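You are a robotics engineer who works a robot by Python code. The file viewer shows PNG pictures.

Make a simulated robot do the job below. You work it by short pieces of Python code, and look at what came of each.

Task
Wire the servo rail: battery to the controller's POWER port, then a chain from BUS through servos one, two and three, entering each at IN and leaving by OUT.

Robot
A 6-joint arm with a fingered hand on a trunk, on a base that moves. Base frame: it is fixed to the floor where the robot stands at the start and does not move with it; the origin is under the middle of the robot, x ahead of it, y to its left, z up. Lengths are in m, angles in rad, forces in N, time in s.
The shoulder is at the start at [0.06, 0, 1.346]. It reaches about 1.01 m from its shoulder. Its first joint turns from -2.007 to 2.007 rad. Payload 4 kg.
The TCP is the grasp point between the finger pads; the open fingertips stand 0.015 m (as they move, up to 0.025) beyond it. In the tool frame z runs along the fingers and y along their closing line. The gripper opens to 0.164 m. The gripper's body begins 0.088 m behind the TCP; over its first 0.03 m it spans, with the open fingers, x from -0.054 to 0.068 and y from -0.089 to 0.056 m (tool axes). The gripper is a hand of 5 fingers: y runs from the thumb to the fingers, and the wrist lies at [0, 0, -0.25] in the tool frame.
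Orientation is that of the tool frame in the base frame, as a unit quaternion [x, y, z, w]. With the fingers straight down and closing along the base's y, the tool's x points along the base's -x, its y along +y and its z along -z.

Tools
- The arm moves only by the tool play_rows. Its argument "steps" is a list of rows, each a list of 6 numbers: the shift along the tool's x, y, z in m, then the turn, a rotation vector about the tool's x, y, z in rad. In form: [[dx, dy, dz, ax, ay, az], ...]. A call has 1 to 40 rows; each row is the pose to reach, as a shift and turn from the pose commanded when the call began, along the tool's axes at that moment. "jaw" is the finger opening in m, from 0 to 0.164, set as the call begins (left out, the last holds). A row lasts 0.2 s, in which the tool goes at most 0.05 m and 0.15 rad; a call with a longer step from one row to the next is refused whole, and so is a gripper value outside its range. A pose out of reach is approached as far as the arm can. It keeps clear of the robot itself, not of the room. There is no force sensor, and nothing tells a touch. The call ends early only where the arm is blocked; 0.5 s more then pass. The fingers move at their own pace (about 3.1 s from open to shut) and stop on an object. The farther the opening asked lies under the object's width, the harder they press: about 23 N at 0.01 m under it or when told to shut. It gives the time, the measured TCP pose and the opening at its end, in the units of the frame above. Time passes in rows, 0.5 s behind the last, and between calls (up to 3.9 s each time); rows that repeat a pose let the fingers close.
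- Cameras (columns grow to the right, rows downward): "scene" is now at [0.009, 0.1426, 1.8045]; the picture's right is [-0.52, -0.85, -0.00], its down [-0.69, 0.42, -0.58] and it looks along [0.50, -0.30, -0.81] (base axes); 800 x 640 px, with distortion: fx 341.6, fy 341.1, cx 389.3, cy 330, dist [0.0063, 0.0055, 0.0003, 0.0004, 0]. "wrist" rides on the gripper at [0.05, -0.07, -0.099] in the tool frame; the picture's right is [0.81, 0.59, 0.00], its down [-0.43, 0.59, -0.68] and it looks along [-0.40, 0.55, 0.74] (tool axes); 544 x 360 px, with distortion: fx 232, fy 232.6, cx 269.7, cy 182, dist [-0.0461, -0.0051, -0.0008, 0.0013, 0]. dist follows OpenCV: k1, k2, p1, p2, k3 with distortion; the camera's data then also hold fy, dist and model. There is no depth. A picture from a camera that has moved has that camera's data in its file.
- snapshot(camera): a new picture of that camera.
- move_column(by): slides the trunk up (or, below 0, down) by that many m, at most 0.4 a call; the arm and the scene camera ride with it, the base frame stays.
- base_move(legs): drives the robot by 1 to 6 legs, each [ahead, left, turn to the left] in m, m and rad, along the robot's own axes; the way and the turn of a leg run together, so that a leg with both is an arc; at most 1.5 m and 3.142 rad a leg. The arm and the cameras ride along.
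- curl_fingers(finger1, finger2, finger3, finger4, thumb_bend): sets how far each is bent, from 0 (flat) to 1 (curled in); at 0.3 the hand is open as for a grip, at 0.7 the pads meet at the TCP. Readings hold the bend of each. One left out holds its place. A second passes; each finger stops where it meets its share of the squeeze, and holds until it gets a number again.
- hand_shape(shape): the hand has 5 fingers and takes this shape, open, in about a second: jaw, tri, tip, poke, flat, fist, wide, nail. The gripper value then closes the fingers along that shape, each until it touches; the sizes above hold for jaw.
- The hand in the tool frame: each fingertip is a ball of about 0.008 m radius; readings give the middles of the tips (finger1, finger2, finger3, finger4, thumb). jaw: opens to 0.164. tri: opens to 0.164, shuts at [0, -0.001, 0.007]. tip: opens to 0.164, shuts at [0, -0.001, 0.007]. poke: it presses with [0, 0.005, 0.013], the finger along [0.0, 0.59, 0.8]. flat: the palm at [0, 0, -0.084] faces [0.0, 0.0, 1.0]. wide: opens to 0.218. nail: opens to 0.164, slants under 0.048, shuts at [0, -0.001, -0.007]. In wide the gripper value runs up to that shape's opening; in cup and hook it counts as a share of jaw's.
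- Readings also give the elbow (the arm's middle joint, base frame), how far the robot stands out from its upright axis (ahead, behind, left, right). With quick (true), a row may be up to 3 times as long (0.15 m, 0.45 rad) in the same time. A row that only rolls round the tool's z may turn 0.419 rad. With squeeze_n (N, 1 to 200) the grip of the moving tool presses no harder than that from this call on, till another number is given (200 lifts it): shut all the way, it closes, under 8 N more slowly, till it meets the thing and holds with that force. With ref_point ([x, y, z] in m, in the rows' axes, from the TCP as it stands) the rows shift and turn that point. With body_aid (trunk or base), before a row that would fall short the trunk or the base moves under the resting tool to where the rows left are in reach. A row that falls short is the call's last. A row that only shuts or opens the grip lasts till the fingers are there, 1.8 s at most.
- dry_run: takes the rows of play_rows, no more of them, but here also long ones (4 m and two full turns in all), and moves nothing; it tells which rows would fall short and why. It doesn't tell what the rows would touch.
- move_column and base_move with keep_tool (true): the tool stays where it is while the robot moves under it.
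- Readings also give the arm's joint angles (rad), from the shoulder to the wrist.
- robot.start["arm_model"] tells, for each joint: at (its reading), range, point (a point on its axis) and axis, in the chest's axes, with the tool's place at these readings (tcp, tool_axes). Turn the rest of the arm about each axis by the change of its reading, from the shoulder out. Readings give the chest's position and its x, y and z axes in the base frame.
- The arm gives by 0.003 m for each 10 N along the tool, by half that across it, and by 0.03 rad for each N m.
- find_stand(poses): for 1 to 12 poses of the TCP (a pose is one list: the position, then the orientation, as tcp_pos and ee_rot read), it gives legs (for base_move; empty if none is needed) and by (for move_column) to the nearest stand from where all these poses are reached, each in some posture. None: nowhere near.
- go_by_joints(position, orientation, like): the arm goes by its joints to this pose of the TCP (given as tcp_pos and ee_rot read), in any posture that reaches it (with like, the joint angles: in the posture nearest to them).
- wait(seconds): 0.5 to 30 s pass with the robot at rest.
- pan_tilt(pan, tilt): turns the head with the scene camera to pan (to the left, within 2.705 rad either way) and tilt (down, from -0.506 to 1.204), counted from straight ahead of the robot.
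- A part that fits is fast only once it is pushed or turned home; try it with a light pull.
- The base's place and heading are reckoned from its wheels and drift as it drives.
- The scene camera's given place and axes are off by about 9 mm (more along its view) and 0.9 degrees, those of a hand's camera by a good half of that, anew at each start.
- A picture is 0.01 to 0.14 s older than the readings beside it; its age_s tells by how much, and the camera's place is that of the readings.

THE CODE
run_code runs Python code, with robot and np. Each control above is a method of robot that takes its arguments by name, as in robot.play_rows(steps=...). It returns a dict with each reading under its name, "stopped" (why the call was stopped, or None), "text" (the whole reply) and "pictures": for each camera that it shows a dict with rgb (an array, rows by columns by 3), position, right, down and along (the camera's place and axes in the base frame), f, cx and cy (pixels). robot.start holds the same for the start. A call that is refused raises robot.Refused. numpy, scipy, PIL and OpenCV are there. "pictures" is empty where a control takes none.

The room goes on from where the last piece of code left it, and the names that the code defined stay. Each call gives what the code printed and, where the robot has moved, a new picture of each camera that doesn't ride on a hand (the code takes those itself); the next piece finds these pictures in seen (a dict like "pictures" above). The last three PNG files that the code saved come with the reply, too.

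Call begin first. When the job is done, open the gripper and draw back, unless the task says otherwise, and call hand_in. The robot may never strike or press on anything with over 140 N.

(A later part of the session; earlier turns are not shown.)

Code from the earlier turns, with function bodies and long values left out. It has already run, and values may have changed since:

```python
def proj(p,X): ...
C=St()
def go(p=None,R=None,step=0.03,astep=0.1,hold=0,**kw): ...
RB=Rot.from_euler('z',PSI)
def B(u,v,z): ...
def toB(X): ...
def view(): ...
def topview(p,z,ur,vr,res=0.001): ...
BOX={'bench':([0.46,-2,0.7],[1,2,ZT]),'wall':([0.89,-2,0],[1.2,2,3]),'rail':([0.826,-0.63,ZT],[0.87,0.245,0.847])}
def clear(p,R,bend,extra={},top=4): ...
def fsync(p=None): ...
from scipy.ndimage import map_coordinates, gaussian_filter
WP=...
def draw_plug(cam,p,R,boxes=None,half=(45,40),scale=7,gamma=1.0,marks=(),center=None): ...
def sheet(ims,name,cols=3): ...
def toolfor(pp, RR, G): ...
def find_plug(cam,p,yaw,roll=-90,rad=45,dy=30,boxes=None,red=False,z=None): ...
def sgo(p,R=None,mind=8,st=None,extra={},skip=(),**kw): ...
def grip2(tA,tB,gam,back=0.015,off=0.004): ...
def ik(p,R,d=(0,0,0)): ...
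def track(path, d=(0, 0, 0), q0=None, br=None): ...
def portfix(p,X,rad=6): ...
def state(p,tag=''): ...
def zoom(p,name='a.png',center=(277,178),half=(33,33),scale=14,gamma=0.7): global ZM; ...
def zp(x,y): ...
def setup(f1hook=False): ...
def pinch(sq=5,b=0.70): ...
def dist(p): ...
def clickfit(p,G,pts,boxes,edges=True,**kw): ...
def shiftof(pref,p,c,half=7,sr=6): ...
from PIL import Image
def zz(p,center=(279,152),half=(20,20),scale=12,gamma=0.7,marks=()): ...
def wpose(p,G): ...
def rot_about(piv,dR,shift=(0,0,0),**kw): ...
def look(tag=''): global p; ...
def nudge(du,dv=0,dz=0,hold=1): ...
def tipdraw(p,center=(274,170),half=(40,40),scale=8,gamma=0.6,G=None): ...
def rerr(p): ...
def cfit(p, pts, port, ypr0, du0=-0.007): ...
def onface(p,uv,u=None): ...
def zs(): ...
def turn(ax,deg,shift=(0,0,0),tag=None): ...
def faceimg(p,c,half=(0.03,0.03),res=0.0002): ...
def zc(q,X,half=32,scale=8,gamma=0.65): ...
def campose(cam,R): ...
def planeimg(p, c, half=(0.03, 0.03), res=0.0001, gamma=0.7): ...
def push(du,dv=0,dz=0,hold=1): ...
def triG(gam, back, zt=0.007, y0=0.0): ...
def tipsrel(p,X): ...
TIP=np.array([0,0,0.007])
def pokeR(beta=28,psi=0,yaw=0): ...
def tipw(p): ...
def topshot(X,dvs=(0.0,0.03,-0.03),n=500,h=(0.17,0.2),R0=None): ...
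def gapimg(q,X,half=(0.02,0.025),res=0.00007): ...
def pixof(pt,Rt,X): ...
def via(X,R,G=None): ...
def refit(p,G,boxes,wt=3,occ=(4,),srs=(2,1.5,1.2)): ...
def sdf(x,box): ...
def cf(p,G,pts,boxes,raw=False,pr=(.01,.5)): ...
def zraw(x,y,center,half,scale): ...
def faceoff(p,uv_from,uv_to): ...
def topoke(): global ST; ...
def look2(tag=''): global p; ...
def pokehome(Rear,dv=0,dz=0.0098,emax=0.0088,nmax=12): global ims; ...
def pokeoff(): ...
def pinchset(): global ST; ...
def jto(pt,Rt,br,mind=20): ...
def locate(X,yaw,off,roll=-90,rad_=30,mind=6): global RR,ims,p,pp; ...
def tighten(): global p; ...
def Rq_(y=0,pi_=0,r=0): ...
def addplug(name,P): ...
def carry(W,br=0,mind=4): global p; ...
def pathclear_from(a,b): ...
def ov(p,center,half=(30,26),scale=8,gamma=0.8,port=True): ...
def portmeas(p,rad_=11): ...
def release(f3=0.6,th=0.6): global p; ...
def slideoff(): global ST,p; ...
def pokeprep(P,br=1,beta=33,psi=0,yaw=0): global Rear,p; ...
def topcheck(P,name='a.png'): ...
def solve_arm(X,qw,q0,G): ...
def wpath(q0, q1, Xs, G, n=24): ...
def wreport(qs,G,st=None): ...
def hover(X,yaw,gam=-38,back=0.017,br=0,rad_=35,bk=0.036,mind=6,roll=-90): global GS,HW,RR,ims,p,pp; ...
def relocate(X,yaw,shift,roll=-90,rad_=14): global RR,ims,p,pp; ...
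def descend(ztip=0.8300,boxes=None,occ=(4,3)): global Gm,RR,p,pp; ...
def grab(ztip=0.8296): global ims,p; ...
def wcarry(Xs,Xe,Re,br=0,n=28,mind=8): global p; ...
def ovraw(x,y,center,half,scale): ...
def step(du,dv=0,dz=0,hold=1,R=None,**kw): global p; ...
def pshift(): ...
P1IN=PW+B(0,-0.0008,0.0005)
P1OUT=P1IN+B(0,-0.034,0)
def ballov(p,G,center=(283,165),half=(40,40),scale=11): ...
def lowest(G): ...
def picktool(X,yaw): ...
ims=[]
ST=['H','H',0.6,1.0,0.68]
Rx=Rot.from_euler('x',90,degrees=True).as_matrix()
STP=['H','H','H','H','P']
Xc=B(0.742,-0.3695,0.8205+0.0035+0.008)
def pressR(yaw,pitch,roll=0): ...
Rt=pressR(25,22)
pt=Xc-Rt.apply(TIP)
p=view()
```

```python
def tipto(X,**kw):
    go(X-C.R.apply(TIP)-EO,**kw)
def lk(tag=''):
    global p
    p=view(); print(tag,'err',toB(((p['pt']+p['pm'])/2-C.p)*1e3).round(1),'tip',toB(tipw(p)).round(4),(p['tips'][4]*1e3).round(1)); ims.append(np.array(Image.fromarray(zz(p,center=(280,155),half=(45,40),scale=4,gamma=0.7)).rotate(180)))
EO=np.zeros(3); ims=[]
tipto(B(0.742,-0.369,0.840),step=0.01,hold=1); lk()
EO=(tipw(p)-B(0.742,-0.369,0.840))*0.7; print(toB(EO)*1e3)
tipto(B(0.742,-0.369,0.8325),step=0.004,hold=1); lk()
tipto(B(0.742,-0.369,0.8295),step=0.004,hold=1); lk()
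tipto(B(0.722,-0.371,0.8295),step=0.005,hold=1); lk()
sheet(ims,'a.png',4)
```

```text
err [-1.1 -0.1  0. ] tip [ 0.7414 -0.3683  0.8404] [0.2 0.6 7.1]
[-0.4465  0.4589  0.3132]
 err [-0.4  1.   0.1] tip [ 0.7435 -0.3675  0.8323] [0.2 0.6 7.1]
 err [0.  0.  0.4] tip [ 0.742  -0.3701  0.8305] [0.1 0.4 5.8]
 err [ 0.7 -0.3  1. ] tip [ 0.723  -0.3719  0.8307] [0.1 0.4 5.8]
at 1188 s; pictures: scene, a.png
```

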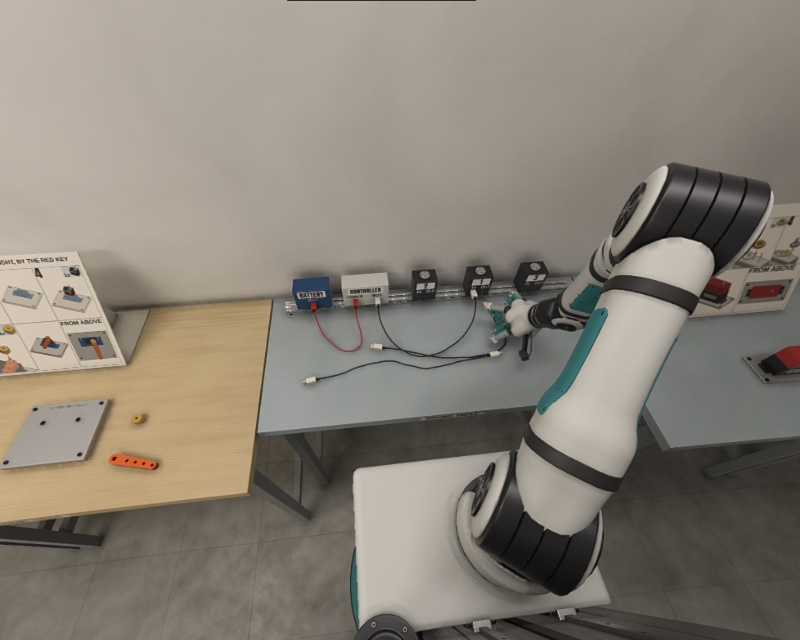

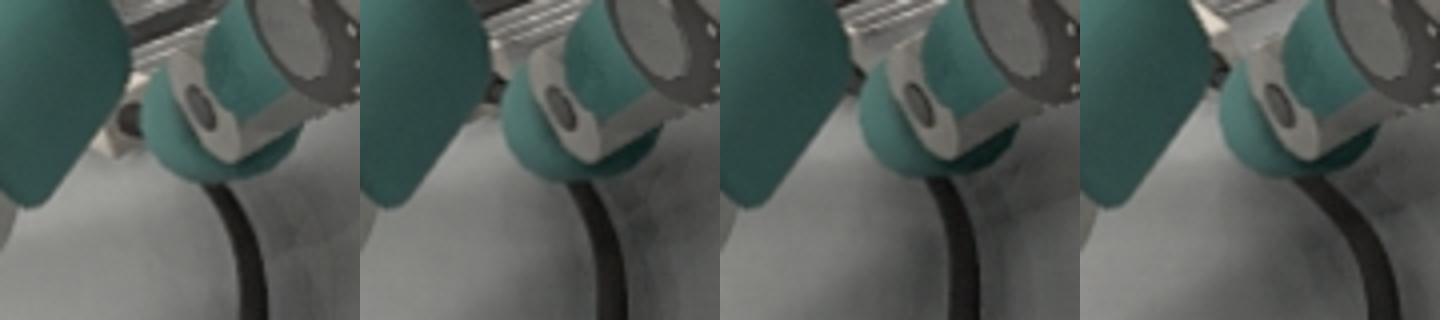

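```python
ims=[]
tipto(B(0.70,-0.378,0.8295),step=0.005,hold=0); lk()
tipto(B(0.678,-0.388,0.8295),step=0.005,hold=1); lk()
tipto(B(0.678,-0.388,0.845),step=0.005,hold=1); lk()
sgo(C.p+B(0.0,0.01,0.04),hold=2); lk()
sheet(ims,'a.png',4); Image.fromarray(p['rgb']).resize((1088,720),Image.LANCZOS).save('w.png')
```

```text
err [-0.7  0.4  1. ] tip [ 0.6992 -0.3784  0.8306] [-0.1  0.3  7.2]
 err [0.  0.5 0.9] tip [ 0.6792 -0.3885  0.8304] [-0.1  0.3  7.2]
 err [0.5 1.  1.9] tip [ 0.6788 -0.3874  0.8471] [-0.1  0.3  7.2]
 err [0.2 1.6 0.5] tip [ 0.6797 -0.3774  0.885 ] [-0.1  0.3  7.2]
at 1193 s; pictures: scene, a.png, w.png
```

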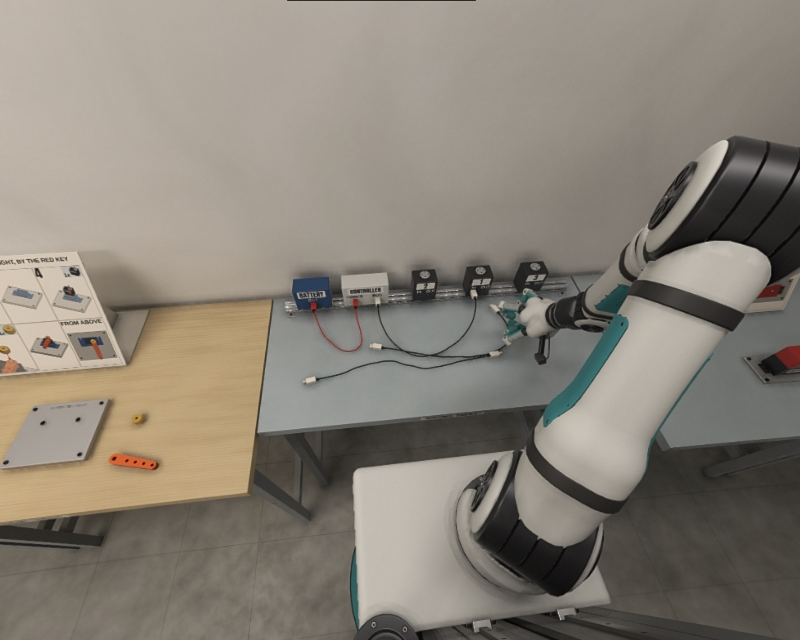

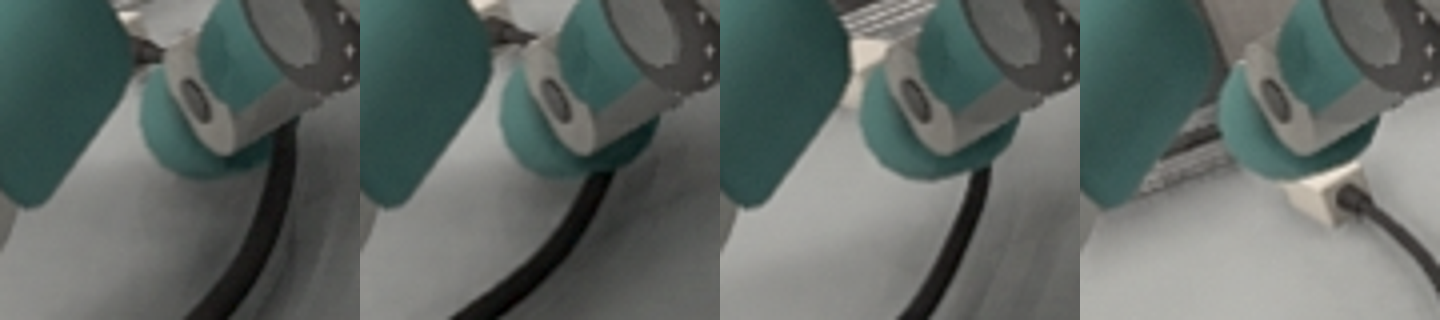

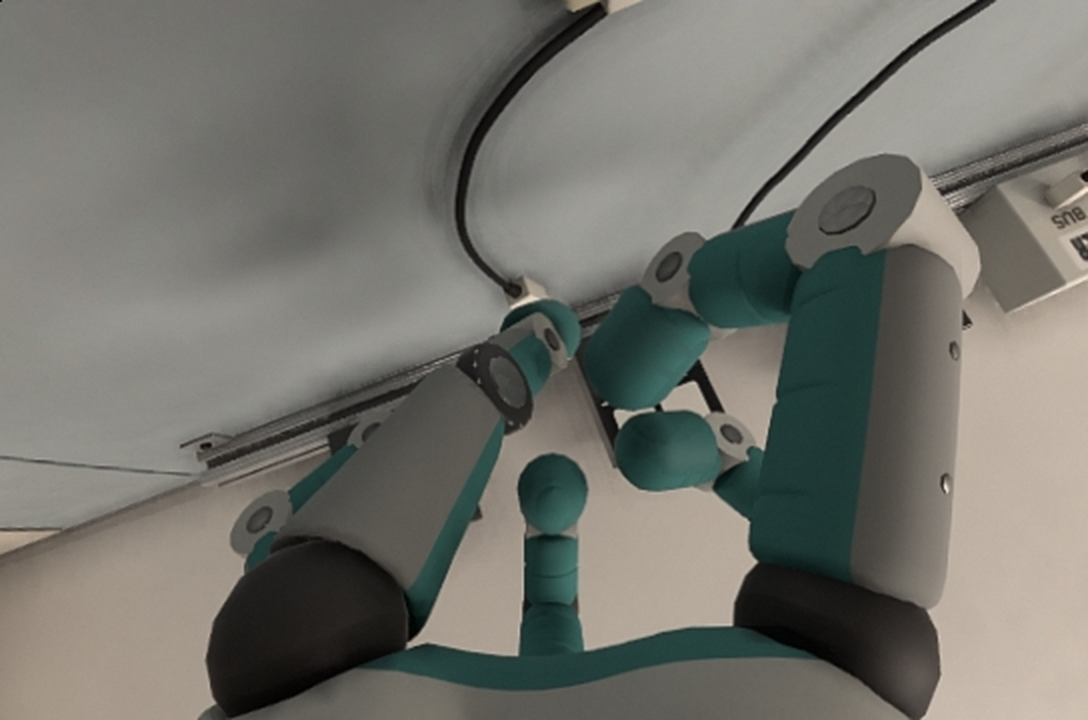

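```python
sgo(C.p+B(0.03,0.01,0.05),hold=2); p=view(); fsync(p)
Image.fromarray(p['rgb']).resize((1088,720),Image.LANCZOS).save('w.png')
topview(p,0.827,(0.83,0.60),(-0.26,-0.46),res=0.00025).save('a.png')
```

```text
at 1194 s; pictures: scene, w.png, a.png
```

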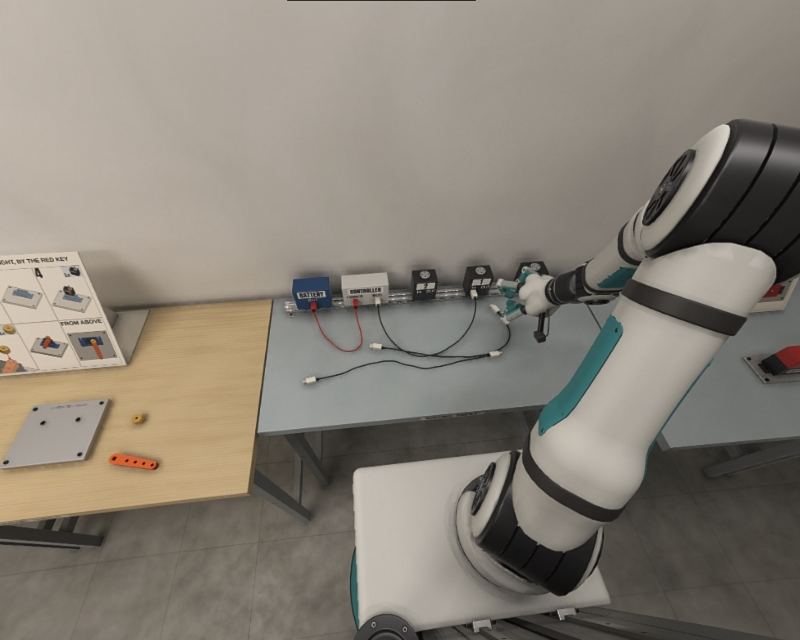

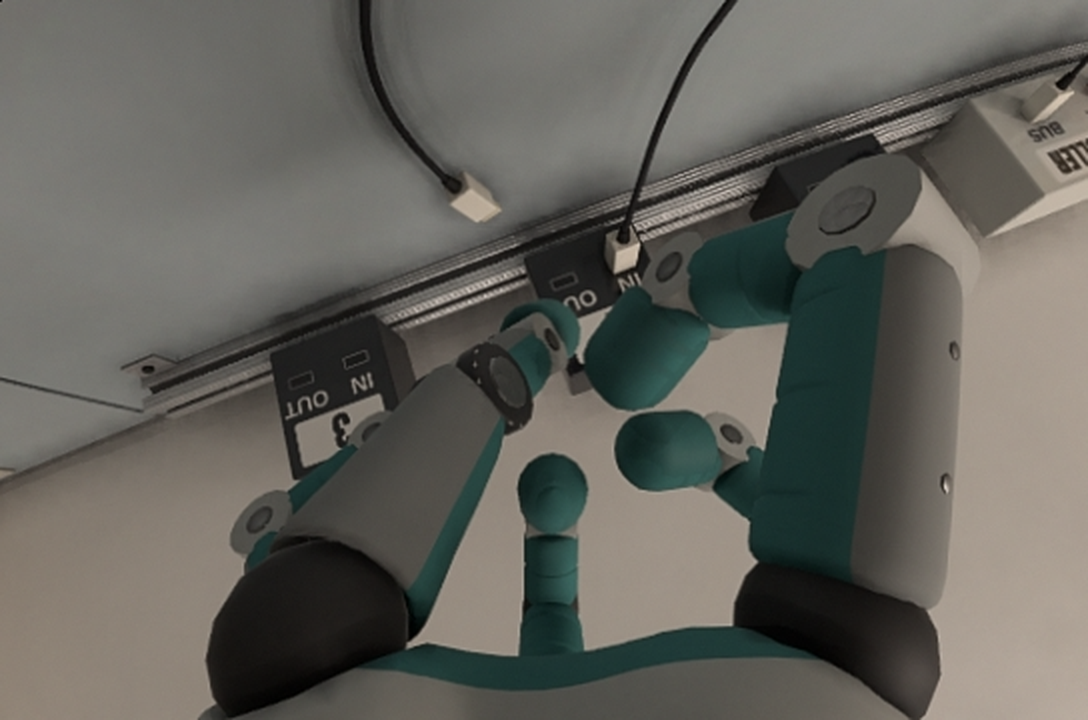

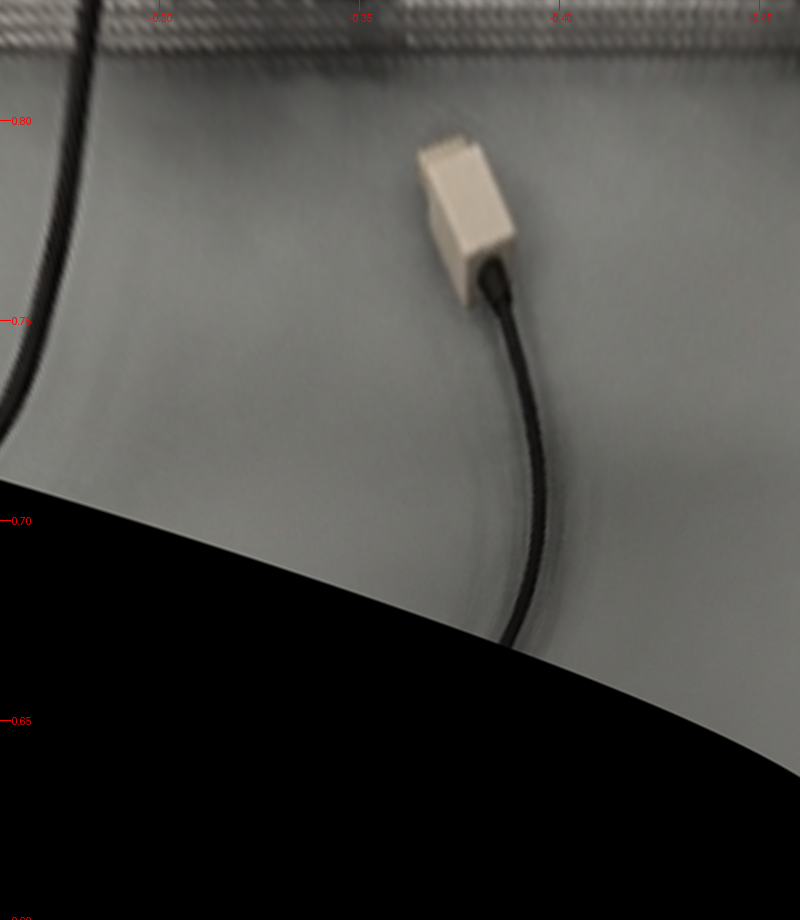

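```python
pp,RR=find_plug(p,B(0.785,-0.372,0.827),22,roll=0,rad=12); im0=draw_plug(p,pp,RR,boxes=WP,scale=8); Image.fromarray(im0).save('b.png')
Xt=pp+RR.apply([-0.013,0.002,0.0065+0.008]); lf=RR.apply([0,1,0])
print(clear(Xt-C.R.apply(TIP),C.R,ST),clear(Xt+lf*0.018-C.R.apply(TIP),C.R,ST))
EO=np.zeros(3); ims=[]
sgo(Xt+[0,0,0.02]-RR.apply([0.012,0,0])-C.R.apply(TIP),hold=1); tipto(Xt+[0,0,0.005],step=0.008,hold=2); lk()
EO=(tipw(p)-(Xt+[0,0,0.005]))*0.7; print(toB(EO)*1e3)
Image.fromarray(draw_plug(p,pp,RR,boxes=WP,scale=8)).save('a.png')
```

```text
fit n 98 rms px 0.36 sd [ 0.2263  0.1683 11.655 ]
score 0.77
plug at [ 0.7828 -0.3732  0.827 ] yaw,pitch,roll [22.8  0.   0. ]
[(13.0, 'thumb_bend.2', 'bench'), (22.2, 'finger2.1', 'p_1in'), (28.8, 'finger4.1', 'bench'), (28.9, 'finger1.1', 'bench')] [(13.0, 'thumb_bend.2', 'bench'), (14.0, 'finger2.1', 'p_1in'), (23.5, 'finger3.1', 's1'), (28.8, 'finger4.1', 'bench')]
 err [-0.2 -1.2  0.1] tip [ 0.7705 -0.3777  0.8466] [-0.1  0.3  7.2]
[ 0.3078 -0.8986  0.0543]
at 1197 s; pictures: scene, b.png, a.png
```

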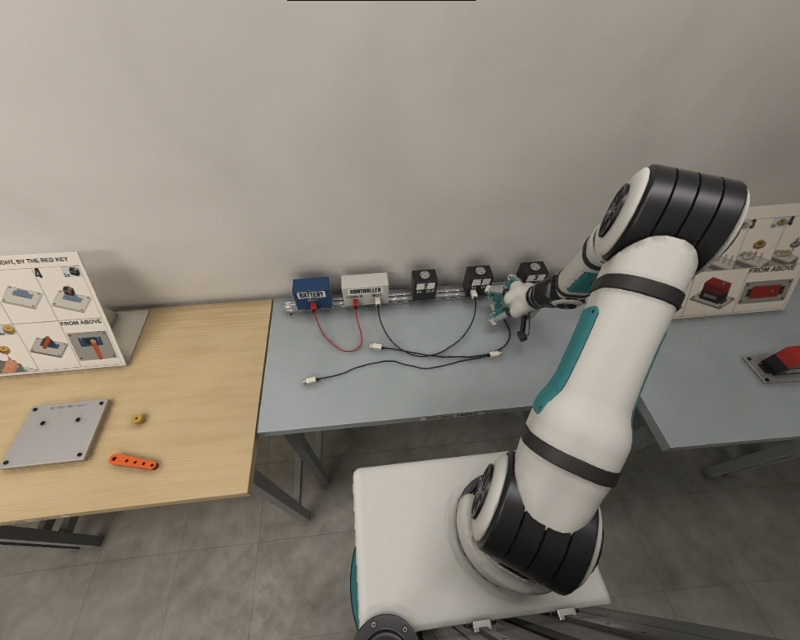

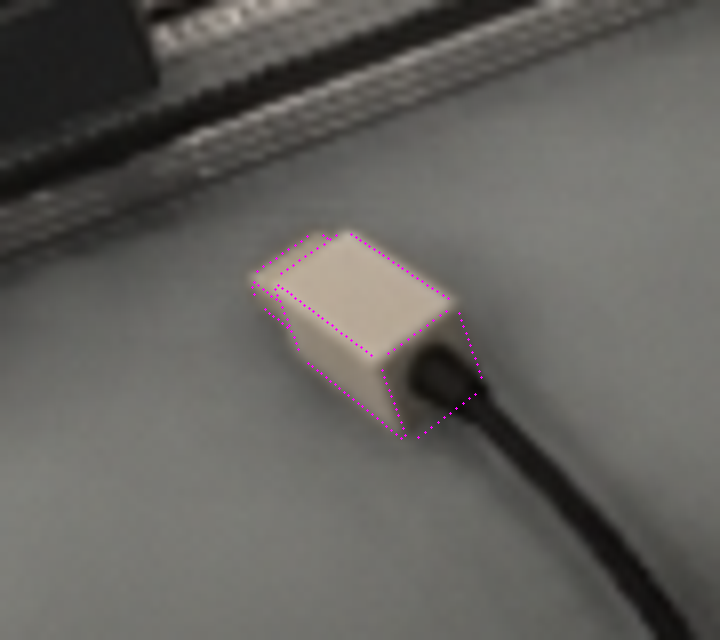

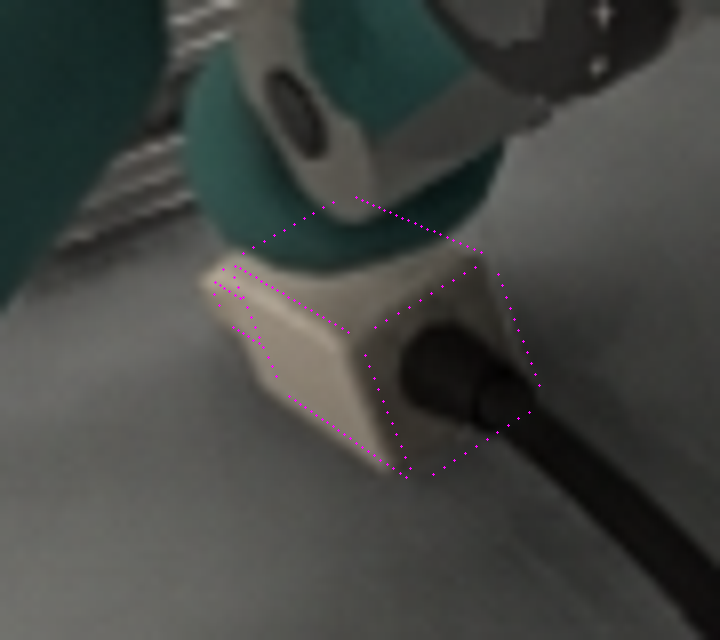

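```python
def lk(tag=''):
    global p
    p=view(); print(tag,'err',toB(((p['pt']+p['pm'])/2-C.p)*1e3).round(1),'tip',toB(tipw(p)).round(4),(p['tips'][4]*1e3).round(1)); ims.append(np.array(Image.fromarray(zz(p,center=(272,143),half=(38,34),scale=4,gamma=0.7)).rotate(180)))
ims=[]; Xt=Xt+lf*0.0005
for s_,h_ in ((0,-1.5),(4,-1.2),(8,-1.0),(12,-1.2)):
    tipto(Xt+lf*s_*1e-3+[0,0,h_*1e-3],step=0.002,hold=1); lk(s_)
sheet(ims,'a.png',4)
```

```text
0 err [ 0.6 -0.9  0.1] tip [ 0.7701 -0.3767  0.8407] [-0.1  0.   6.4]
4 err [-0.1 -0.8  0.4] tip [ 0.7671 -0.3723  0.8413] [-0.1  0.   6.4]
8 err [-1.3 -1.1 -0.5] tip [ 0.7641 -0.3691  0.8407] [-0.1  0.   6.4]
12 err [-1.6  0.5 -0.4] tip [ 0.7624 -0.3641  0.8402] [-0.1  0.   6.4]
at 1201 s; pictures: scene, a.png
```

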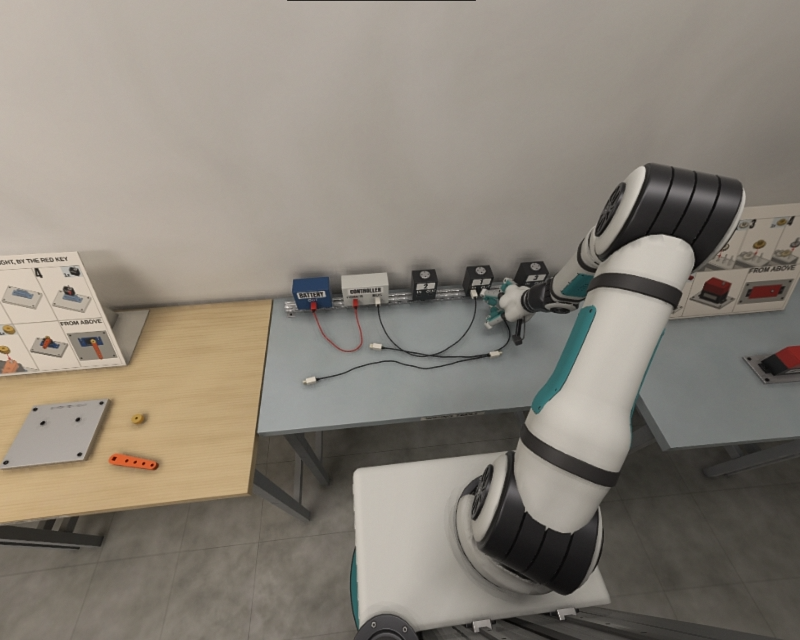

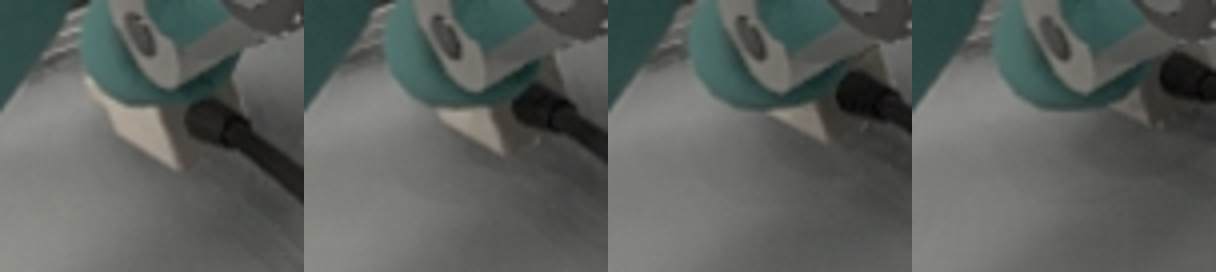

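```python
go(C.p+[0,0,0.015],step=0.005); sgo(C.p+B(0,-0.01,0.02),hold=1); p=view()
Image.fromarray(draw_plug(p,pp,RR,boxes=WP,scale=8)).save('a.png')
```

```text
at 1203 s; pictures: scene, a.png
```

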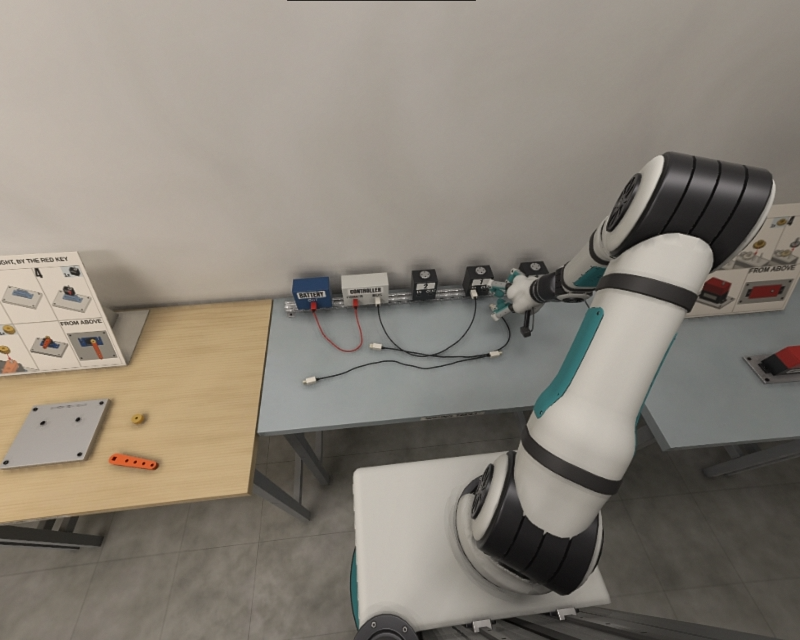

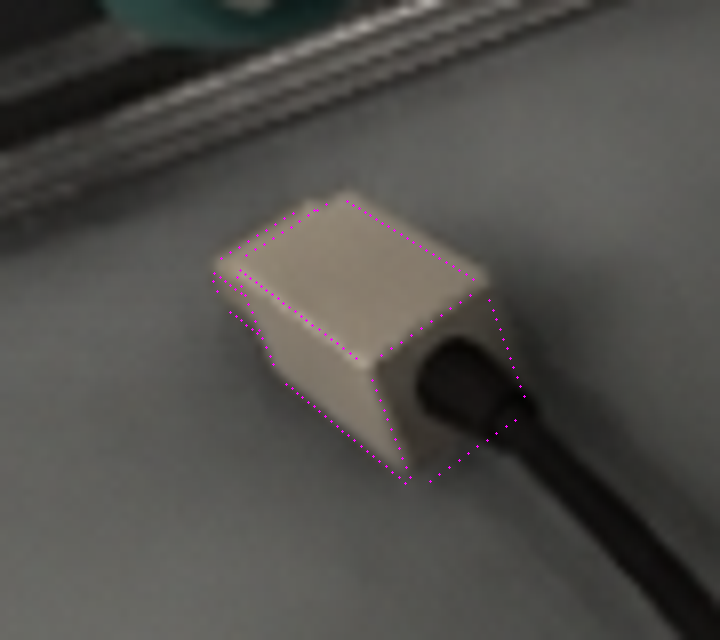

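```python
ims=[]; Xt=Xt-lf*0.001
tipto(Xt+[0,0,0.008],step=0.01); 
for s_,h_ in ((0,-1.5),(0,-2.7),(0,-3.8),(4,-3.6)):
    tipto(Xt+lf*s_*1e-3+[0,0,h_*1e-3],step=0.003,hold=1); lk(s_)
sheet(ims,'a.png',4)
```

```text
0 err [ 0.6 -0.7 -0.3] tip [ 0.7704 -0.3771  0.8396] [-0.1  0.   6.4]
0 err [ 0.5 -0.7  0.8] tip [ 0.7703 -0.3771  0.8395] [-0.1  0.   6.4]
0 err [-0.1 -1.   1.2] tip [ 0.7716 -0.3769  0.8405] [-0.1  2.3  6.6]
4 err [-0.6 -0.8  1.3] tip [ 0.7684 -0.3729  0.8411] [-0.3  1.2  6. ]
at 1208 s; pictures: scene, a.png
```

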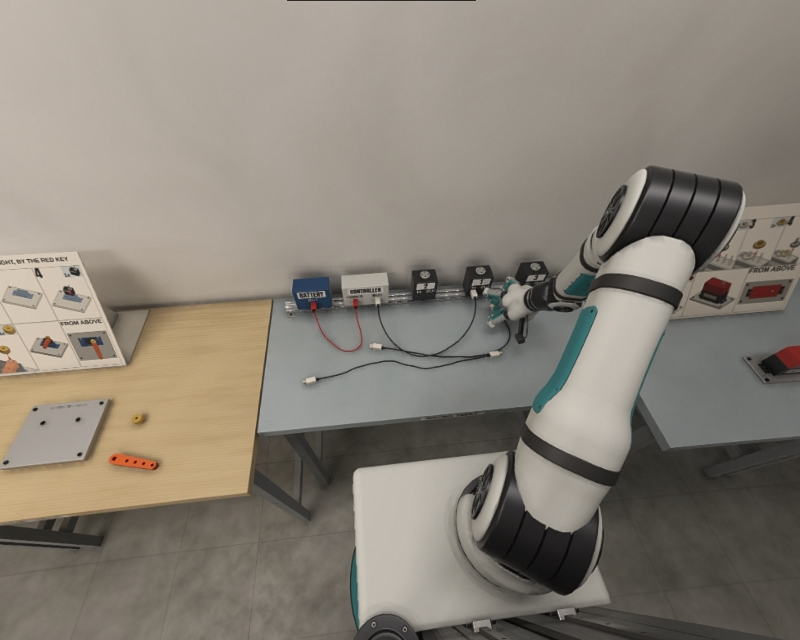

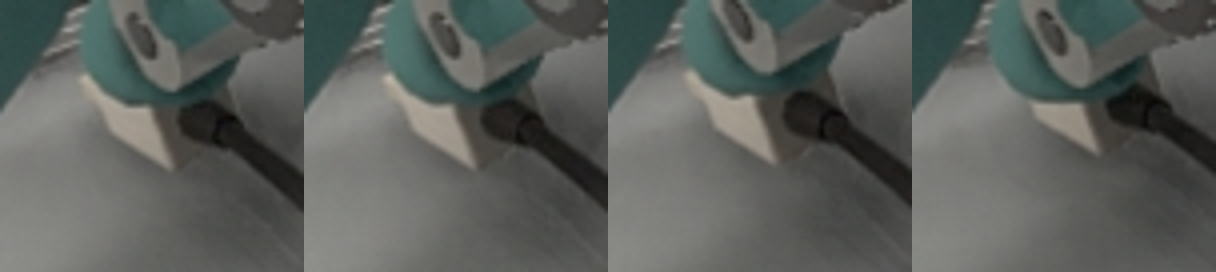

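```python
ims=[]
for s_,h_ in ((7,-3.4),(10,-3.4),(13,-3.8),(16,-4.5)):
    tipto(Xt+lf*s_*1e-3+[0,0,h_*1e-3],step=0.003,hold=1); lk(s_)
sheet(ims,'a.png',4)
```

```text
7 err [-0.4 -2.3  1.2] tip [ 0.7673 -0.3726  0.8409] [-0.3  1.2  6. ]
10 err [ 0.  -1.4  2.2] tip [ 0.7663 -0.3693  0.8416] [-0.3  1.2  6. ]
13 err [-0.7  1.2  1.4] tip [ 0.7639 -0.3629  0.8402] [0.2 0.2 6.4]
16 err [ 0.2 -0.4 -0.2] tip [ 0.7613 -0.3634  0.8329] [-0.1 -5.3  8.8]
at 1211 s; pictures: scene, a.png
```

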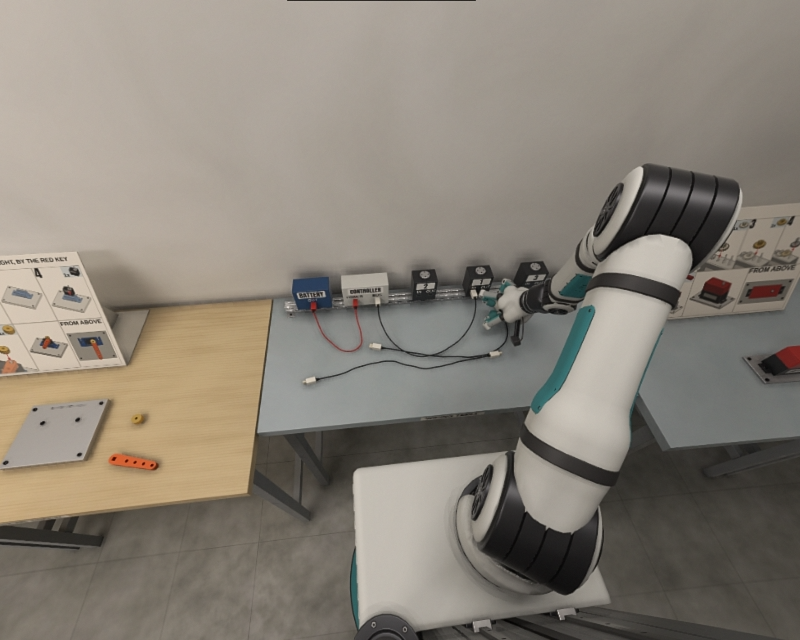

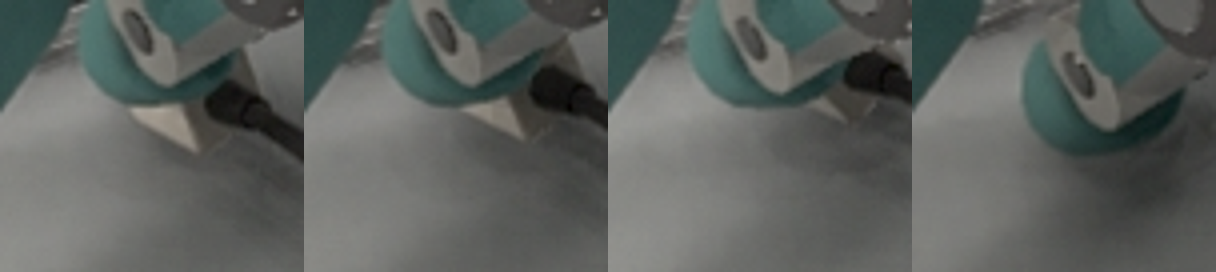

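```python
go(C.p+lf*0.003); go(C.p+[0,0,0.018],step=0.006); sgo(C.p+B(0,-0.015,0.025),hold=1); p=view(); print(p['tips'][4],C.r['bend'])
Image.fromarray(draw_plug(p,pp,RR,boxes=WP,scale=8)).save('a.png'); Image.fromarray(p['rgb']).resize((1088,720),Image.LANCZOS).save('w.png')
```

```text
[-0.0002  0.0005  0.0071] [0.75, 0.75, 0.75, 0.75, 0.81]
at 1214 s; pictures: scene, a.png, w.png
```

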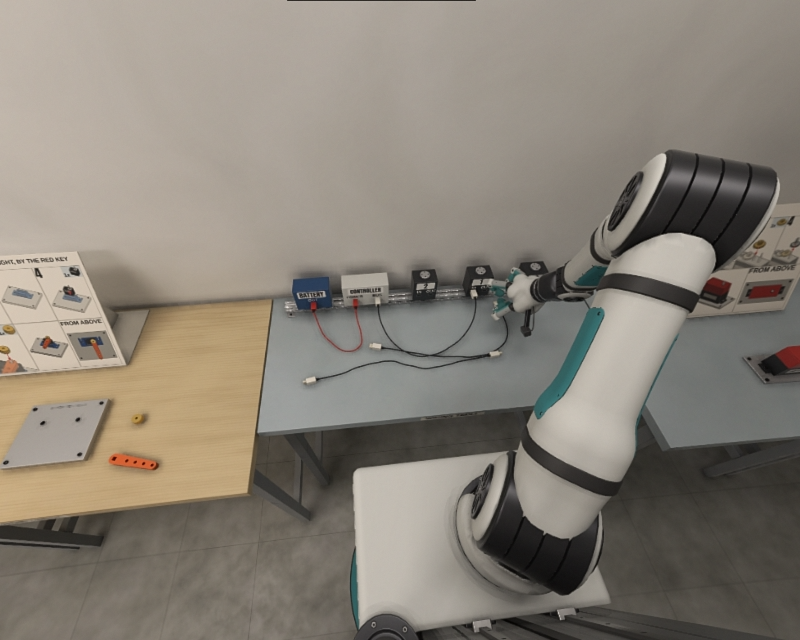

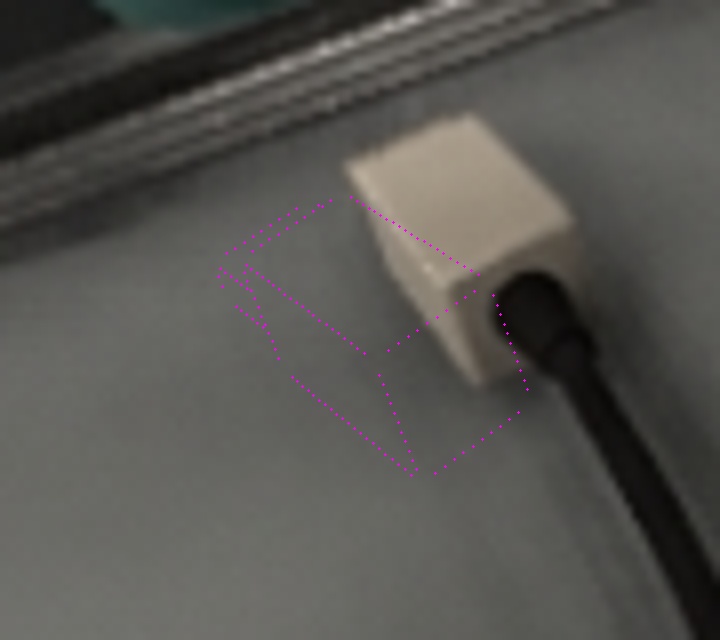

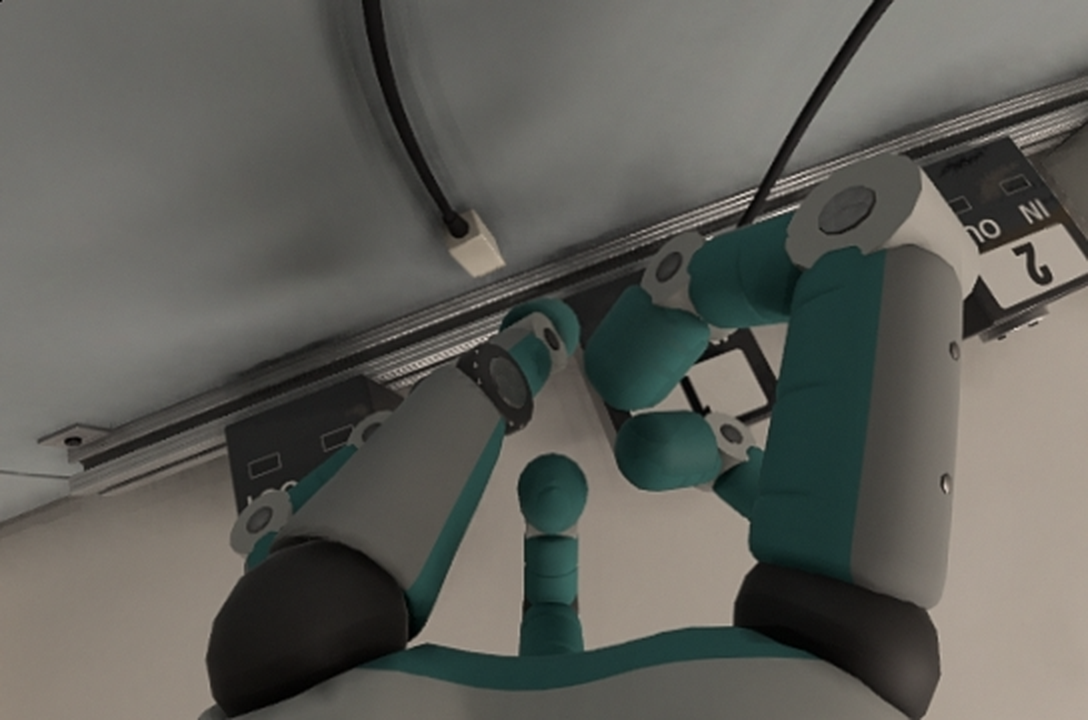

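```python
def addplug(name,P):
    b=toB(P); BOX['p_'+name]=([b[0]-0.0245,b[1]-0.0063,b[2]-0.0067],[b[0],b[1]+0.0063,b[2]+0.0067]); BOX['b_'+name]=([b[0]-0.033,b[1]-0.003,b[2]-0.003],[b[0]-0.024,b[1]+0.003,b[2]+0.003])
addplug('1in',P1IN); b_=toB(P1IN); ex={'cord':([b_[0]-0.06,b_[1]-0.002,b_[2]-0.006],[b_[0]-0.033,b_[1]+0.004,b_[2]+0.0015])}
G_light=grip2(np.array([-0.011,0.0155,0.0091]),np.array([0.0001,-0.0066,0.0014]),-38,back=0.017,off=0.003)[:2]
for gam in (-38,-45,-52):
  for nm,tA,tB_,st in (('light',[-0.011,0.0155,0.0091],[0.0001,-0.0066,0.0014],['H','H',0.63,1.0,0.69]),('aR',[-0.0125,0.020,0.0111],[0.0004,0.0006,0.0016],['H','H',0.61,1.0,0.725])):
    for back in (0.017,0.020):
      G_=grip2(np.array(tA),np.array(tB_),gam,back=back,off=0.003)[:2]; Gf=(G_[0],G_[1]@Rx)
      for R_ in (Rq_(0,0,0),Rq_(4,3,3)):
        t=toolfor(P1OUT+B(-0.004,0,0),R_,Gf); print(gam,nm,back,ik(*t)[1][[4,5,6]].round(2),clear(*t,st,extra=ex,top=4))
```

```text
-38 light 0.017 [ 0.17 -0.67  0.82] [(-10.3, 'thumb_bend.1', 'b_1in'), (-9.3, 'thumb_bend.1', 'cord'), (-5.9, 'thumb_bend.2', 'p_1in'), (3.8, 'finger1.1', 's1')]
-38 light 0.017 [-0.01 -0.56  0.92] [(-8.4, 'thumb_bend.1', 'b_1in'), (-6.9, 'thumb_bend.1', 'cord'), (-3.8, 'thumb_bend.2', 'p_1in'), (4.6, 'finger1.1', 's1')]
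-38 light 0.02 [ 0.17 -0.68  0.82] [(-9.3, 'thumb_bend.1', 'cord'), (-8.3, 'thumb_bend.1', 'b_1in'), (-4.0, 'thumb_bend.2', 'p_1in'), (6.8, 'finger1.1', 's1')]
-38 light 0.02 [-0.01 -0.56  0.92] [(-6.7, 'thumb_bend.1', 'cord'), (-6.1, 'thumb_bend.1', 'b_1in'), (-1.7, 'thumb_bend.2', 'p_1in'), (7.6, 'finger1.1', 's1')]
-38 aR 0.017 [ 0.38 -0.72  0.58] [(-8.8, 'thumb_bend.1', 'b_1in'), (-8.7, 'thumb_bend.1', 'cord'), (-5.1, 'thumb_bend.2', 'p_1in'), (4.2, 'finger1.1', 's1')]
-38 aR 0.017 [ 0.23 -0.6   0.64] [(-9.4, 'thumb_bend.1', 'cord'), (-7.1, 'thumb_bend.1', 'b_1in'), (-2.7, 'thumb_bend.2', 'p_1in'), (5.7, 'finger1.1', 's1')]
-38 aR 0.02 [ 0.37 -0.72  0.59] [(-10.5, 'thumb_bend.1', 'cord'), (-7.6, 'thumb_bend.2', 'b_1in'), (-2.3, 'thumb_bend.2', 'p_1in'), (5.5, 'finger4.1', 'cord')]
-38 aR 0.02 [ 0.22 -0.61  0.65] [(-9.2, 'thumb_bend.1', 'cord'), (-4.9, 'thumb_bend.2', 'b_1in'), (0.0, 'thumb_bend.2', 'p_1in'), (8.6, 'finger1.1', 's1')]
-45 light 0.017 [ 0.29 -0.49  0.68] [(-10.3, 'thumb_bend.1', 'b_1in'), (-7.6, 'thumb_bend.1', 'cord'), (-5.7, 'thumb_bend.2', 'p_1in'), (-1.4, 'finger1.1', 's1')]
-45 light 0.017 [ 0.08 -0.37  0.81] [(-7.8, 'thumb_bend.1', 'b_1in'), (-6.0, 'thumb_bend.1', 'cord'), (-3.5, 'thumb_bend.2', 'p_1in'), (-0.5, 'finger1.1', 's1')]
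-45 light 0.02 [ 0.28 -0.49  0.69] [(-9.3, 'thumb_bend.1', 'cord'), (-8.0, 'thumb_bend.1', 'b_1in'), (-3.6, 'thumb_bend.2', 'p_1in'), (1.5, 'finger1.1', 's1')]
-45 light 0.02 [ 0.07 -0.37  0.81] [(-5.7, 'thumb_bend.1', 'cord'), (-5.6, 'thumb_bend.1', 'b_1in'), (-1.3, 'thumb_bend.2', 'p_1in'), (2.5, 'finger1.1', 's1')]
-45 aR 0.017 [ 0.52 -0.55  0.41] [(-9.3, 'thumb_bend.1', 'cord'), (-8.7, 'thumb_bend.1', 'b_1in'), (-4.5, 'thumb_bend.2', 'p_1in'), (1.1, 'finger1.1', 's1')]
-45 aR 0.017 [ 0.38 -0.43  0.46] [(-8.4, 'thumb_bend.1', 'cord'), (-6.5, 'thumb_bend.1', 'b_1in'), (-2.2, 'thumb_bend.2', 'p_1in'), (2.5, 'finger1.1', 's1')]
-45 aR 0.02 [ 0.51 -0.56  0.41] [(-10.5, 'thumb_bend.1', 'cord'), (-7.4, 'thumb_bend.2', 'b_1in'), (-1.7, 'thumb_bend.2', 'p_1in'), (3.9, 'finger1.1', 's1')]
-45 aR 0.02 [ 0.37 -0.43  0.47] [(-8.2, 'thumb_bend.1', 'cord'), (-4.5, 'thumb_bend.2', 'b_1in'), (0.6, 'thumb_bend.2', 'p_1in'), (5.4, 'finger1.1', 's1')]
-52 light 0.017 [ 0.54 -0.32  0.42] [(-9.8, 'thumb_bend.1', 'b_1in'), (-7.1, 'thumb_bend.1', 'cord'), (-6.3, 'finger1.1', 's1'), (-5.5, 'thumb_bend.2', 'p_1in')]
-52 light 0.017 [ 0.35 -0.19  0.52] [(-6.6, 'thumb_bend.1', 'b_1in'), (-6.2, 'finger1.1', 's1'), (-4.8, 'thumb_bend.1', 'cord'), (-3.3, 'thumb_bend.2', 'p_1in')]
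-52 light 0.02 [ 0.53 -0.33  0.43] [(-8.3, 'thumb_bend.1', 'cord'), (-7.8, 'thumb_bend.1', 'b_1in'), (-3.6, 'finger1.1', 's1'), (-3.3, 'thumb_bend.2', 'p_1in')]
-52 light 0.02 [ 0.34 -0.19  0.53] [(-4.9, 'thumb_bend.1', 'b_1in'), (-4.6, 'thumb_bend.1', 'cord'), (-3.3, 'finger1.1', 's1'), (-1.0, 'thumb_bend.2', 'p_1in')]
-52 aR 0.017 [ 0.78 -0.41  0.12] [(-9.8, 'thumb_bend.1', 'cord'), (-8.2, 'thumb_bend.1', 'b_1in'), (-4.1, 'thumb_bend.2', 'p_1in'), (-1.7, 'finger1.1', 's1')]
-52 aR 0.017 [ 0.71 -0.28  0.1 ] [(-7.2, 'thumb_bend.1', 'cord'), (-6.1, 'thumb_bend.1', 'b_1in'), (-2.9, 'finger2.1', 's1'), (-1.8, 'thumb_bend.2', 'p_1in')]
-52 aR 0.02 [ 0.76 -0.42  0.13] [(-10.5, 'thumb_bend.1', 'cord'), (-7.1, 'thumb_bend.2', 'b_1in'), (-1.3, 'thumb_bend.2', 'p_1in'), (0.9, 'finger1.1', 's1')]
-52 aR 0.02 [ 0.7  -0.29  0.11] [(-7.0, 'thumb_bend.1', 'cord'), (-4.2, 'thumb_bend.2', 'b_1in'), (-0.5, 'finger2.1', 's1'), (1.0, 'thumb_bend.2', 'p_1in')]
at 1214 s; pictures: none, as the robot has not moved
```

```python
pp,RR=find_plug(p,B(0.785,-0.385,0.827),10,roll=0,rad=12); Image.fromarray(draw_plug(p,pp,RR,boxes=WP,scale=8)).save('b.png')
topview(p,0.8225,(0.81,0.68),(-0.35,-0.44),res=0.000125).save('a.png')
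def cordv(p,u,v0,z=0.8225,w=0.012):
    vs=np.arange(v0-w,v0+w,0.0001); X=np.array([B(u,v,z) for v in vs]); uv=proj(p,X)
    g=map_coordinates(p['rgb'].astype(float).mean(2),[uv[:,1],uv[:,0]],order=1); t=(g.min()+np.median(g))/2; wt=np.clip(t-g,0,None)
    return (vs*wt).sum()/wt.sum(),(g<t).sum()*0.1
for u_ in (0.74,0.73,0.72,0.71,0.70): print(u_,cordv(p,u_,-0.392))
```

```text
fit n 97 rms px 0.47 sd [0.2361 0.103  8.4983]
score 0.72
plug at [ 0.7896 -0.3866  0.827 ] yaw,pitch,roll [9.9 0.  0. ]
0.74 (np.float64(-0.3935933351269059), np.float64(3.6))
0.73 (np.float64(-0.3935742392745276), np.float64(3.6))
0.72 (np.float64(-0.3931589611508617), np.float64(3.5))
0.71 (np.float64(-0.3921482353780386), np.float64(3.5))
0.7 (np.float64(-0.39033521763387563), np.float64(3.6))
at 1214 s; pictures: b.png, a.png
```

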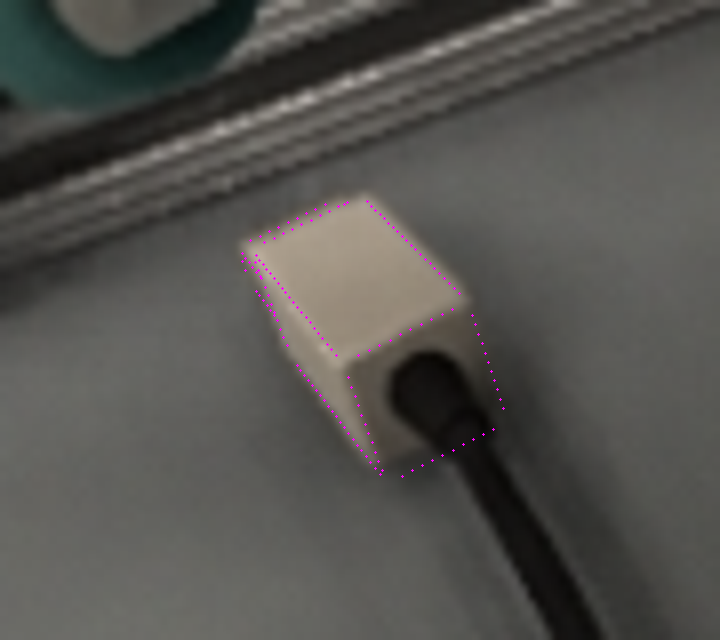

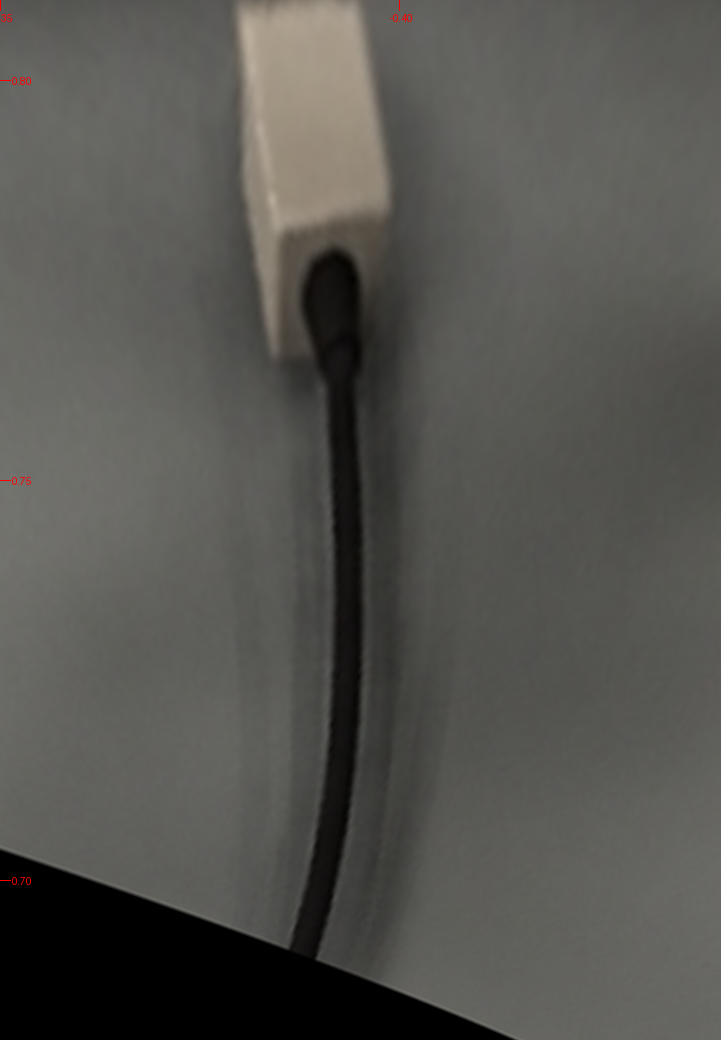

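```python
def lk(tag='',c=(285,160)):
    global p
    p=view(); print(tag,'err',toB(((p['pt']+p['pm'])/2-C.p)*1e3).round(1),'tip',toB(tipw(p)).round(4),(p['tips'][4]*1e3).round(1)); ims.append(np.array(Image.fromarray(zz(p,center=c,half=(40,40),scale=4,gamma=0.7)).rotate(180)))
Rt=pressR(8,26); X0=B(0.726,-0.3945,0.8305); print(ik(X0-Rt.apply(TIP),Rt)[0].round(2),clear(X0-Rt.apply(TIP),Rt,ST))
ims=[]; EO=np.zeros(3)
sgo(X0+[0,0,0.03]-Rt.apply(TIP),Rt); tipto(X0+[0,0,0.008],step=0.008,hold=2); lk()
print([cordv(p,u_,-0.392) for u_ in (0.72,0.71,0.70)])
EO=(tipw(p)-(X0+[0,0,0.008]))*0.7; print(toB(EO)*1e3)
tipto(X0+[0,0,0.001],step=0.004,hold=1); lk()
tipto(X0+[0,0,-0.002],step=0.003,hold=1); lk()
for s_ in (2,4,6,8): tipto(X0+B(0,s_*1e-3,-0.002),step=0.002,hold=1); lk(s_)
sheet(ims,'a.png',4)
```

```text
[ 0.57  0.72  0.    2.    1.61  0.34 -2.24] [(2.0, 'thumb_bend.2', 'bench'), (20.1, 'finger1.1', 'bench'), (20.1, 'finger4.1', 'bench'), (45.8, 'finger2.2', 'bench')]
 err [ 0.7 -0.9 -0.3] tip [ 0.7271 -0.3954  0.8388] [-0.2  0.5  7.1]
[(np.float64(-0.3933276099196576), np.float64(3.8000000000000003)), (np.float64(-0.3920985847975029), np.float64(4.6000000000000005)), (np.float64(-0.38982459092170607), np.float64(4.0))]
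[ 0.7423 -0.6573  0.1752]
 err [-1.  -0.8 -0.2] tip [ 0.7251 -0.3953  0.8311] [-0.2  0.5  7.1]
 err [-0.2 -0.1  0.3] tip [ 0.7243 -0.3934  0.8304] [-0.1  0.3  5.5]
2 err [-0.5 -1.6  0.1] tip [ 0.7244 -0.3923  0.8306] [0.6 0.9 5.4]
4 err [ 0.4 -2.4  1. ] tip [ 0.7252 -0.3923  0.8308] [0.6 0.9 5.4]
6 err [-0.1 -1.6  1. ] tip [ 0.7246 -0.3897  0.8302] [ 0.  -0.1  5.9]
8 err [-0.8 -1.4  1.2] tip [ 0.7229 -0.3881  0.8302] [-0.1 -1.6  5.8]
at 1221 s; pictures: scene, a.png
```

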